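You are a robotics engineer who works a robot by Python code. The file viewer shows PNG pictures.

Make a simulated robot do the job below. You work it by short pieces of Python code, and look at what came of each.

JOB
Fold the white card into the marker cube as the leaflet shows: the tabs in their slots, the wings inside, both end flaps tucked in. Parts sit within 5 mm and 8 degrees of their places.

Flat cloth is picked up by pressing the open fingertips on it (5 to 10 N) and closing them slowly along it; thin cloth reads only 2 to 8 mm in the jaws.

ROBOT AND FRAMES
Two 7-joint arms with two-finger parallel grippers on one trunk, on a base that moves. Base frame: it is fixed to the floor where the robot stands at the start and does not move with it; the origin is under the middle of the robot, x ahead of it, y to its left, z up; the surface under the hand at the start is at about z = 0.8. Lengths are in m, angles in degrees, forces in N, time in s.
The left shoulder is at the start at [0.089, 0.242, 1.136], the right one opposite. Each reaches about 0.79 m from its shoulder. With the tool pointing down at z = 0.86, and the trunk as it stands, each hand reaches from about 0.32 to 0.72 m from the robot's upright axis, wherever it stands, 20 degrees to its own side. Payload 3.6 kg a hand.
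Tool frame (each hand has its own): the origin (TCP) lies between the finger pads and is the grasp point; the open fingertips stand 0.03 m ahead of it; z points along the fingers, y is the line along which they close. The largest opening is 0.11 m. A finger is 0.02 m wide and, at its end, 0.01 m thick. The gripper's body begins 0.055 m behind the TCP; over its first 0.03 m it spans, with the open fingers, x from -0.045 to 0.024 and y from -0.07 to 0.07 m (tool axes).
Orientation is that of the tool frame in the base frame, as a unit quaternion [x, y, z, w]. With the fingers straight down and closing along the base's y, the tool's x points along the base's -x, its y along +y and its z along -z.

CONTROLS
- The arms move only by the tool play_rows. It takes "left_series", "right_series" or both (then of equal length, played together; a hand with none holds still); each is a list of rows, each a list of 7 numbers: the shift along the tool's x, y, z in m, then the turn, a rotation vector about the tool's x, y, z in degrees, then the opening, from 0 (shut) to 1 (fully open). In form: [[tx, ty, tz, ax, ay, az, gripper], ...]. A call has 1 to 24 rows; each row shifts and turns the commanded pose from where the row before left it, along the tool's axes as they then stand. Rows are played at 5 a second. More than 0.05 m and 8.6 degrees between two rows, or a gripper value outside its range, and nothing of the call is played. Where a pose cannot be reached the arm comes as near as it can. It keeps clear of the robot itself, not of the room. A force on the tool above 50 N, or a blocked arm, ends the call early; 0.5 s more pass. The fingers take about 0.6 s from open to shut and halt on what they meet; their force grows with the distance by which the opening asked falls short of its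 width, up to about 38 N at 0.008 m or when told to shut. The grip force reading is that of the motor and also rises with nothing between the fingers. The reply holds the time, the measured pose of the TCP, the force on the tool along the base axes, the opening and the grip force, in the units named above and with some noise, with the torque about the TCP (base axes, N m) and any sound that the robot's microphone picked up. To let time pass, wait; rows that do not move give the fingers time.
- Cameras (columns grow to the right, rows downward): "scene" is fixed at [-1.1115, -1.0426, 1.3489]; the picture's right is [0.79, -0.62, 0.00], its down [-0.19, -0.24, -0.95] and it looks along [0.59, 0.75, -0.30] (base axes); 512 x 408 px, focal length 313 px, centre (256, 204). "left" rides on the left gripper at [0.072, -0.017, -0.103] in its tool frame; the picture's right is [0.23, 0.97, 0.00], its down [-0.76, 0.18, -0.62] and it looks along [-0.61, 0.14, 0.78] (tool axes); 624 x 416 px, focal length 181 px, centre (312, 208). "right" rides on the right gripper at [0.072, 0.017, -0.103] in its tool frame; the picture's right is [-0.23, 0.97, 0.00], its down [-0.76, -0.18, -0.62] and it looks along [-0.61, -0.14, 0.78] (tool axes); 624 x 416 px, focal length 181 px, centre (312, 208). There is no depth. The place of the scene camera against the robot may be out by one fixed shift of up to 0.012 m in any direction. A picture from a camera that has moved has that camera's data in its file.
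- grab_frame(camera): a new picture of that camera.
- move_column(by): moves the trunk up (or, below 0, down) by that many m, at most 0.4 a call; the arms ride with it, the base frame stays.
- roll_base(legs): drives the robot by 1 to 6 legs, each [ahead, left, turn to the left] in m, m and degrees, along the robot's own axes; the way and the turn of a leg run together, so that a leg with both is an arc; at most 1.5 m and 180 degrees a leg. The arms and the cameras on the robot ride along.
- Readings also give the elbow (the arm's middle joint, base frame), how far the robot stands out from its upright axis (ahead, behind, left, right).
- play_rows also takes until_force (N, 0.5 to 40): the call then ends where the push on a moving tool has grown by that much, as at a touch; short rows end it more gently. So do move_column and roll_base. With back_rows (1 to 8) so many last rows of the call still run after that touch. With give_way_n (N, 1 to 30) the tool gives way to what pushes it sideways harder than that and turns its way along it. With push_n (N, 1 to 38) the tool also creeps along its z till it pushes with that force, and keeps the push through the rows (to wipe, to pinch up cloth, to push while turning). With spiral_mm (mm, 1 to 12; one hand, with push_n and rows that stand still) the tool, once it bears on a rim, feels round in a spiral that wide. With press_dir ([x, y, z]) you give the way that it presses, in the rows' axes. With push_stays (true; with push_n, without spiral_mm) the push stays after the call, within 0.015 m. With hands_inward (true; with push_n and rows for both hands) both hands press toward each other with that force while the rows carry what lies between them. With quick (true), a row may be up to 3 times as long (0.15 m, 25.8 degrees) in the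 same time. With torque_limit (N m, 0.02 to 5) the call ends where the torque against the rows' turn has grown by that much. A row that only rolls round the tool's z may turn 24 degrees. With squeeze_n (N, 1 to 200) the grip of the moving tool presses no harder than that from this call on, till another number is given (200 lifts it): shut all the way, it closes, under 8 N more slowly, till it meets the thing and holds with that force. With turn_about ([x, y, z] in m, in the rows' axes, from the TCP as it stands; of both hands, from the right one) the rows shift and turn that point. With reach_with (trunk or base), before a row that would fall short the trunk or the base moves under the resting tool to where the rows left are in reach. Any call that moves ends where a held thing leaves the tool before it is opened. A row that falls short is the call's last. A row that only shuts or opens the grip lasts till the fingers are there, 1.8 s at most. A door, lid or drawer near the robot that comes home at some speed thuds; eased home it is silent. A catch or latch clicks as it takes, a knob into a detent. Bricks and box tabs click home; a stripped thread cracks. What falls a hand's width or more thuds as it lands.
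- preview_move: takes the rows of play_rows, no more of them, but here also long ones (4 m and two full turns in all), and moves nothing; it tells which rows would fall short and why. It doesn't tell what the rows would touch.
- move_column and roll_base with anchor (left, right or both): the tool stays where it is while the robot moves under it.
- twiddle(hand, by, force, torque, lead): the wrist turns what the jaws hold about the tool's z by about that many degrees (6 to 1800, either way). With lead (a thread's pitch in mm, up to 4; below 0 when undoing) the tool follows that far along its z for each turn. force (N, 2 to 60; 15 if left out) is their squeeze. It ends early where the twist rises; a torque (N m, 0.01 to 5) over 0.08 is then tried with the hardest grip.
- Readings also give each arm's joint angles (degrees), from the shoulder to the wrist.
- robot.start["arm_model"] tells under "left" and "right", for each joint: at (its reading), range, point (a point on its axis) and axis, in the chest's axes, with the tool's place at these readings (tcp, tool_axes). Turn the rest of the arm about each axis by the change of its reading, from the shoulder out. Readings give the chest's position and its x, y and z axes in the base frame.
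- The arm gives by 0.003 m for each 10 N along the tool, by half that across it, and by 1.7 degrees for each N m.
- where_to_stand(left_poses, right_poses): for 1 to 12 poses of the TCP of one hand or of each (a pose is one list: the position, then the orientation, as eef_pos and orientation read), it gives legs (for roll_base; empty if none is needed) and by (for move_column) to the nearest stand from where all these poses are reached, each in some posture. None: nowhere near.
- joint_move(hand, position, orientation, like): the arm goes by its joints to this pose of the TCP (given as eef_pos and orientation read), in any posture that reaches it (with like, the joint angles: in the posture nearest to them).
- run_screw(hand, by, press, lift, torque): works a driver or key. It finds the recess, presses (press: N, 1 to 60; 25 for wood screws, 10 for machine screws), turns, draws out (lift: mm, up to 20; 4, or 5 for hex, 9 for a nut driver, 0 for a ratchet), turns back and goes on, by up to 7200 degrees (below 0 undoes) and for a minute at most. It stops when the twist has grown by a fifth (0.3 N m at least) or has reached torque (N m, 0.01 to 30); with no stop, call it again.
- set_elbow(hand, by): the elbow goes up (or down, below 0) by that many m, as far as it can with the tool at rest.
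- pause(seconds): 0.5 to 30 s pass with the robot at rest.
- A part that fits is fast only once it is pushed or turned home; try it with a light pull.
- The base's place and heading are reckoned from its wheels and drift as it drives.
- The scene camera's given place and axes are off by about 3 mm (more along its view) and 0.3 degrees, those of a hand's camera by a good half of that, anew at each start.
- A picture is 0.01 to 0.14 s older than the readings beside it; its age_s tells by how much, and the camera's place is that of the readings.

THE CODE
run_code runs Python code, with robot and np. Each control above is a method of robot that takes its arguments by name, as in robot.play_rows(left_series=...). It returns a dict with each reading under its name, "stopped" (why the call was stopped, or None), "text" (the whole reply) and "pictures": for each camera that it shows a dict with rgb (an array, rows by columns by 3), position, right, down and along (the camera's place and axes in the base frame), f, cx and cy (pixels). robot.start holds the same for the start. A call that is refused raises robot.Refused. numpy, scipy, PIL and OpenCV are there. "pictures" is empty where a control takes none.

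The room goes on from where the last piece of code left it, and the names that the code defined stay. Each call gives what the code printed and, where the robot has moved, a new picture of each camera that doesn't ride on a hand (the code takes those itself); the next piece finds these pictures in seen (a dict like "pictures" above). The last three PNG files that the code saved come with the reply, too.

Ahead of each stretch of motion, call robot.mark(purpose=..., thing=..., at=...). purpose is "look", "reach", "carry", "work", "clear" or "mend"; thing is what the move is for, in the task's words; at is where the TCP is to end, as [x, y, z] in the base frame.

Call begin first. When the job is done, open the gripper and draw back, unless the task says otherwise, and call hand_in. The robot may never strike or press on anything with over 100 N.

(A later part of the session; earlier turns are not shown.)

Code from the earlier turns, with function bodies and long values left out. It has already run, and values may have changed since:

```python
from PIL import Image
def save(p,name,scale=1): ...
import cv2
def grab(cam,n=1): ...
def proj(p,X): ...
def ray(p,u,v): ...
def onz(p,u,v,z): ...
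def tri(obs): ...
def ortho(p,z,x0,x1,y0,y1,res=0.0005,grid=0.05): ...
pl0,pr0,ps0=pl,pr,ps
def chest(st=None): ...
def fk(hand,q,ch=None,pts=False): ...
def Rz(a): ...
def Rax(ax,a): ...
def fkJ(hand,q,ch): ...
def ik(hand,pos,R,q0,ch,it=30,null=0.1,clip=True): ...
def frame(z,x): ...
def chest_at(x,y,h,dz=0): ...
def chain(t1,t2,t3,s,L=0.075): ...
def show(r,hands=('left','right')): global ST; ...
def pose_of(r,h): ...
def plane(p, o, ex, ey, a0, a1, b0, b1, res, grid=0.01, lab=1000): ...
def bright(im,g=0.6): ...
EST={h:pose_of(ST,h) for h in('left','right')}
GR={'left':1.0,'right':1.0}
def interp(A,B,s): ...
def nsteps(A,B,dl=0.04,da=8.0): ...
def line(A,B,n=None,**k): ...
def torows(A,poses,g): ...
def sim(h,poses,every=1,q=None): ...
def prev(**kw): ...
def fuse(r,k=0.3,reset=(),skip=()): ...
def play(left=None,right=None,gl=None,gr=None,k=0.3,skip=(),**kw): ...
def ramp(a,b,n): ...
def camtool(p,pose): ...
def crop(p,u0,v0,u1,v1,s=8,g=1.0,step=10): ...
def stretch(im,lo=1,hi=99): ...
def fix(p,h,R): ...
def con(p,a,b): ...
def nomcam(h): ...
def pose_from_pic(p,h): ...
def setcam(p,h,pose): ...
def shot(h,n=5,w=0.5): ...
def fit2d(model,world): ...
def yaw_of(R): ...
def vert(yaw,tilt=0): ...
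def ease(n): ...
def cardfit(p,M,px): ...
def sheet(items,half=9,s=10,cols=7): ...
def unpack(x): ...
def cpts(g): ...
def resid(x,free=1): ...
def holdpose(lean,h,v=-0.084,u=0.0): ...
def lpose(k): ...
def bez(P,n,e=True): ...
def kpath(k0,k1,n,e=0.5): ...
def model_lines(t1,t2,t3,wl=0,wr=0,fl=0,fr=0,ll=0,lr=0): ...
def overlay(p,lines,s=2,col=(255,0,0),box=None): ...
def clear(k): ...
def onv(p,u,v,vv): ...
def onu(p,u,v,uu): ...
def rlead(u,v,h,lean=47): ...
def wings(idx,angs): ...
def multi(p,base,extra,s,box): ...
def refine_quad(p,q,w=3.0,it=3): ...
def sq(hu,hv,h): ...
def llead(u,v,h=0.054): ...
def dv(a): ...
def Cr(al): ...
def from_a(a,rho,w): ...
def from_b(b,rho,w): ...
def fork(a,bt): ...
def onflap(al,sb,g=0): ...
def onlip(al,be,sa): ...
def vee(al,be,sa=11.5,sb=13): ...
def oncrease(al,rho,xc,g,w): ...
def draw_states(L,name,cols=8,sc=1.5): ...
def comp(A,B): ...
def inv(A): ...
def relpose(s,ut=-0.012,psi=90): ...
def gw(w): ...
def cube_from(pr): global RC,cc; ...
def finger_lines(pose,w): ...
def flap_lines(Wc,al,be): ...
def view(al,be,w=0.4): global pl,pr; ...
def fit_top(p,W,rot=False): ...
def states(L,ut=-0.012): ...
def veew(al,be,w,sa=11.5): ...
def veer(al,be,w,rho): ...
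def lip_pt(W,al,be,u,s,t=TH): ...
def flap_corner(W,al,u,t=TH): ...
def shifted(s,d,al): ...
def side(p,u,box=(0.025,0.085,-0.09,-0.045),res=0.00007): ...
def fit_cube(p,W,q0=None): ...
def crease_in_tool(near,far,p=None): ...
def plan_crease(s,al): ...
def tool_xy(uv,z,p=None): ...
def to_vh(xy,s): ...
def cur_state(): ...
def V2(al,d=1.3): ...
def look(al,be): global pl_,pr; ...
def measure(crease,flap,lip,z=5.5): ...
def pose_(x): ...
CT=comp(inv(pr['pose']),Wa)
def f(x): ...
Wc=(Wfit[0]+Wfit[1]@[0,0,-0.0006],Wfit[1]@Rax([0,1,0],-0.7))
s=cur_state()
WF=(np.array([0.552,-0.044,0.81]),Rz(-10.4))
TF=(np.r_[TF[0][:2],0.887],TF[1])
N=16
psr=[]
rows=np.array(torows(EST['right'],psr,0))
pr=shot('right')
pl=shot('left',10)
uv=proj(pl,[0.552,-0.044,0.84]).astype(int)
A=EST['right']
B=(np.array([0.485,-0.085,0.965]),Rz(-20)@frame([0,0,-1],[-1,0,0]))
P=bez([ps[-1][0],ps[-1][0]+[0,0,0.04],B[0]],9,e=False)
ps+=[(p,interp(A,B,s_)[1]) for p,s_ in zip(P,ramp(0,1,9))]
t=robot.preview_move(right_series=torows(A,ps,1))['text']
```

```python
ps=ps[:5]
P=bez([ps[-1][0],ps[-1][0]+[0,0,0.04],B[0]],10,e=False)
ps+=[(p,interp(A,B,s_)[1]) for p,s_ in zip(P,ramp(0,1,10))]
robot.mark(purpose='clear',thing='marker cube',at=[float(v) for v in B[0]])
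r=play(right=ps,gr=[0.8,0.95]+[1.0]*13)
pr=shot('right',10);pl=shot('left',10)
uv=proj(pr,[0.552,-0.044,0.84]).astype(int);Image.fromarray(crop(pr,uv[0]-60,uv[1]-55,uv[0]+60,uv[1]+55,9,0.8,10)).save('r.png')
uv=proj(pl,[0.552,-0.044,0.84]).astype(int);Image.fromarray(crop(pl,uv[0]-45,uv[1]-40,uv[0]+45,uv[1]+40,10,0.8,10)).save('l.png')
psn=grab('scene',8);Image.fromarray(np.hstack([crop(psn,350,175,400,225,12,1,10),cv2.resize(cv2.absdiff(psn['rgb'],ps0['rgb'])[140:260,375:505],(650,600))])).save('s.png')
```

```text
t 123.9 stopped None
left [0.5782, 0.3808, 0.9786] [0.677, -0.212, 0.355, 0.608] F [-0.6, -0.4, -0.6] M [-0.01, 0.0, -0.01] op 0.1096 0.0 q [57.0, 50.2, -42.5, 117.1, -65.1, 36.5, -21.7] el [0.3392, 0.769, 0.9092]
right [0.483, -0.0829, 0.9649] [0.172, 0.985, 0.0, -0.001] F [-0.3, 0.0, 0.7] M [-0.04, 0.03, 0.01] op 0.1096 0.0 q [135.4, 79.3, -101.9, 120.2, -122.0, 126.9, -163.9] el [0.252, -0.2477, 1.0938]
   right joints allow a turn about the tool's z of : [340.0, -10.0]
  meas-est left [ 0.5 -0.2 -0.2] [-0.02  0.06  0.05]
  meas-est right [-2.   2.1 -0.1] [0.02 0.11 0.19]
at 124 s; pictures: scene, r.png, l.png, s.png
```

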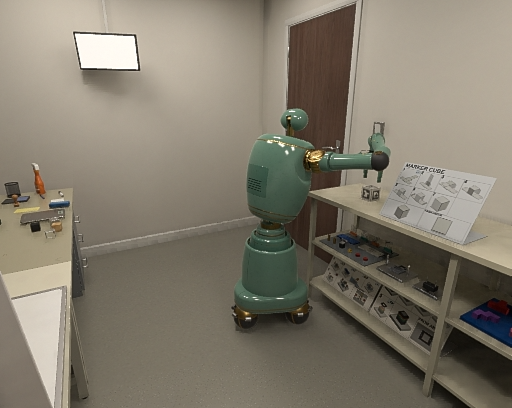

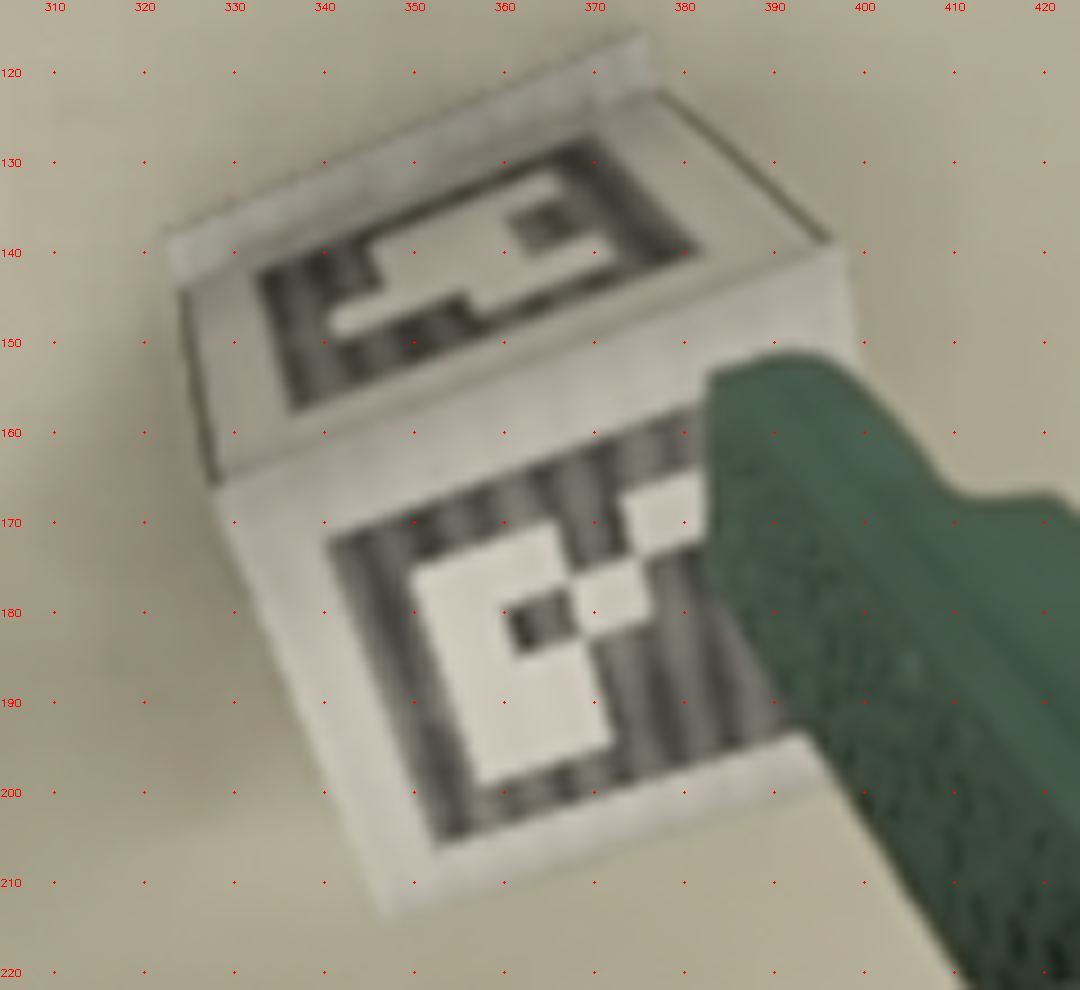

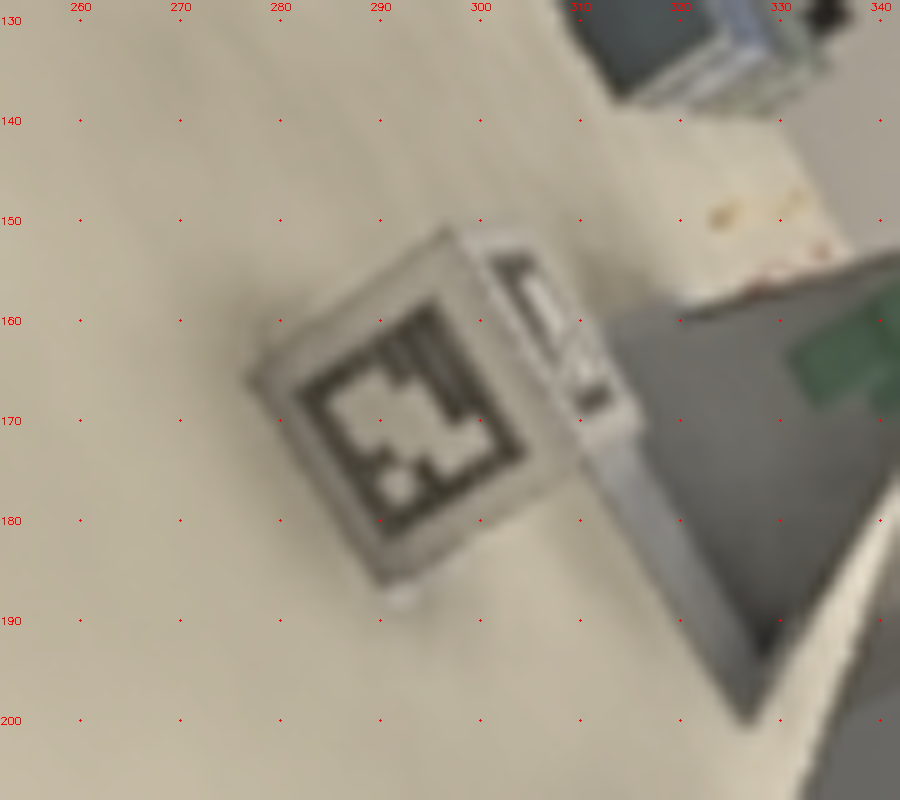

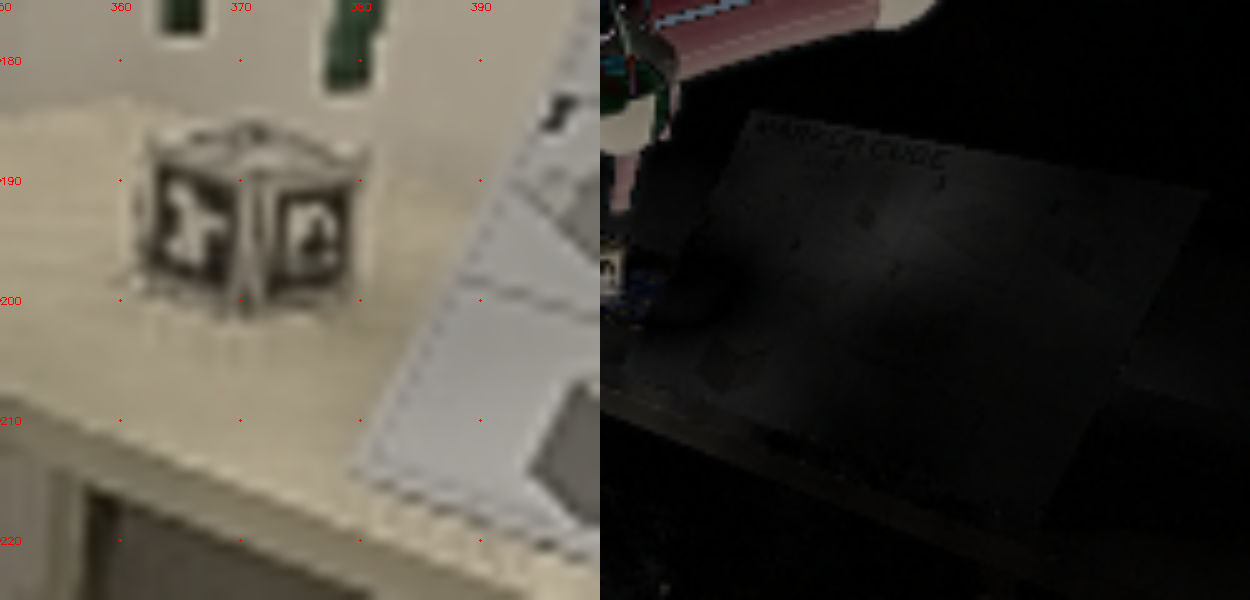

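```python
b1,b2=onz(pr,322.3,138,0.802),onz(pr,375.5,115.7,0.802);t1,t2,t3=[onz(pr,*uv,0.8785) for uv in((328,166.3),(397.3,138.8),(346.5,214))]
vv=(b2-b1)/np.linalg.norm(b2-b1);uu=np.cross(vv,[0,0,1])
w1=onz(pr,324.4,144,0.8025)
print('base width',np.linalg.norm(b2-b1),'top',np.linalg.norm(t2-t1),np.linalg.norm(t3-t1),'top front behind base edge (7.3 if square)',((t1+t2-b1-b2)/2)@uu*1000,'wall foot',(w1-b1)@uu*1000,'side offset',((t1+t2-b1-b2)/2)@vv*1000)
r=robot.pause(seconds=3);show(r)
pr2_=grab('right',10);pl2_=grab('left',10)
Image.fromarray(np.hstack([crop(p,310,110,410,220,6,0.8,10) for p in(pr,pr2_)])).save('r.png')
Image.fromarray(np.hstack([crop(p,265,140,325,200,9,0.8,10) for p in(pl,pl2_)])).save('l.png')
```

```text
base width 0.07460857999798629 top 0.07405054987073524 0.07452943416863364 top front behind base edge (7.3 if square) 6.916187718678097 wall foot 8.896839056110217 side offset -0.00654649740139208
t 126.9 stopped None
left [0.5782, 0.3808, 0.9787] [0.677, -0.212, 0.355, 0.608] F [0.0, -0.4, -0.3] M [-0.04, -0.01, 0.01] op 0.1096 0.0 q [57.0, 50.3, -42.5, 117.1, -65.1, 36.5, -21.7] el [0.3392, 0.769, 0.9092]
right [0.4839, -0.0834, 0.9652] [0.174, 0.985, 0.0, -0.001] F [-0.1, -0.7, -0.5] M [0.0, 0.0, -0.02] op 0.1096 0.0 q [135.2, 79.1, -102.0, 120.0, -122.0, 126.8, -163.6] el [0.2516, -0.2438, 1.0942]
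   left_mean force : [0.01, 0.03, 0.12]
   right_mean force : [-0.04, -0.01, 0.3]
at 127 s; pictures: scene, r.png, l.png
```

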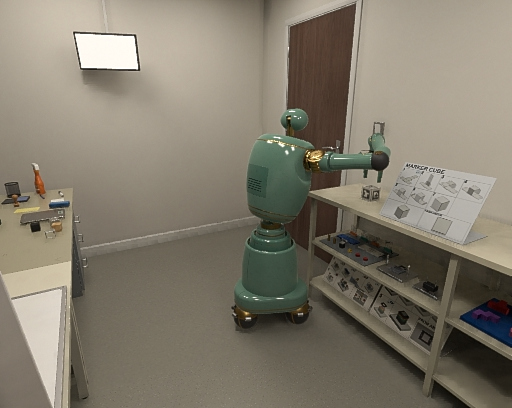

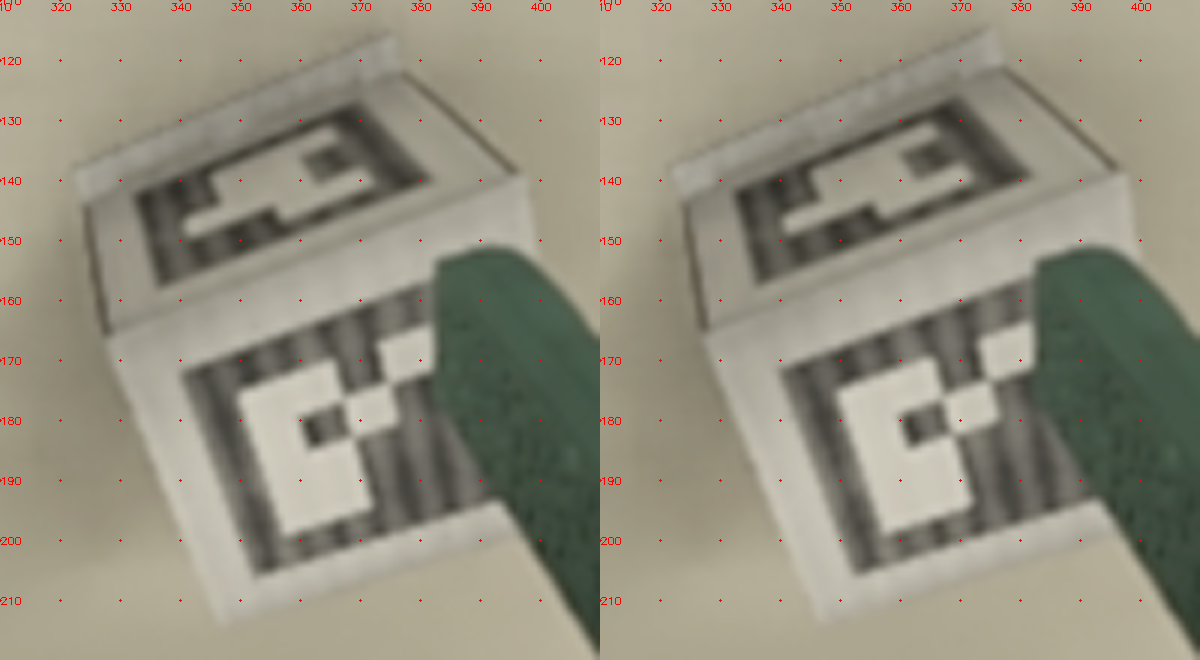

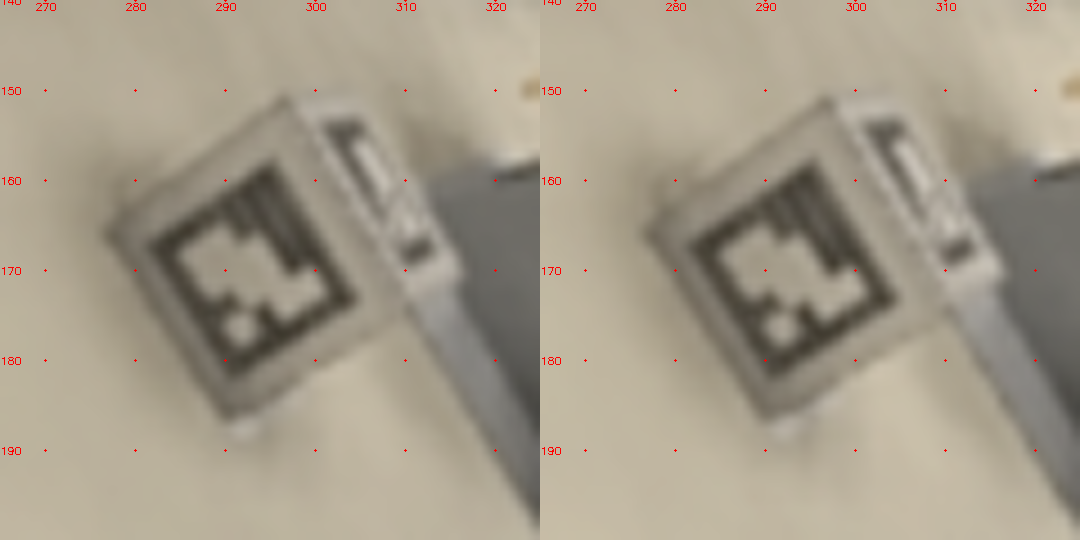

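Request:
hand_in()

```text
Handed in.
```

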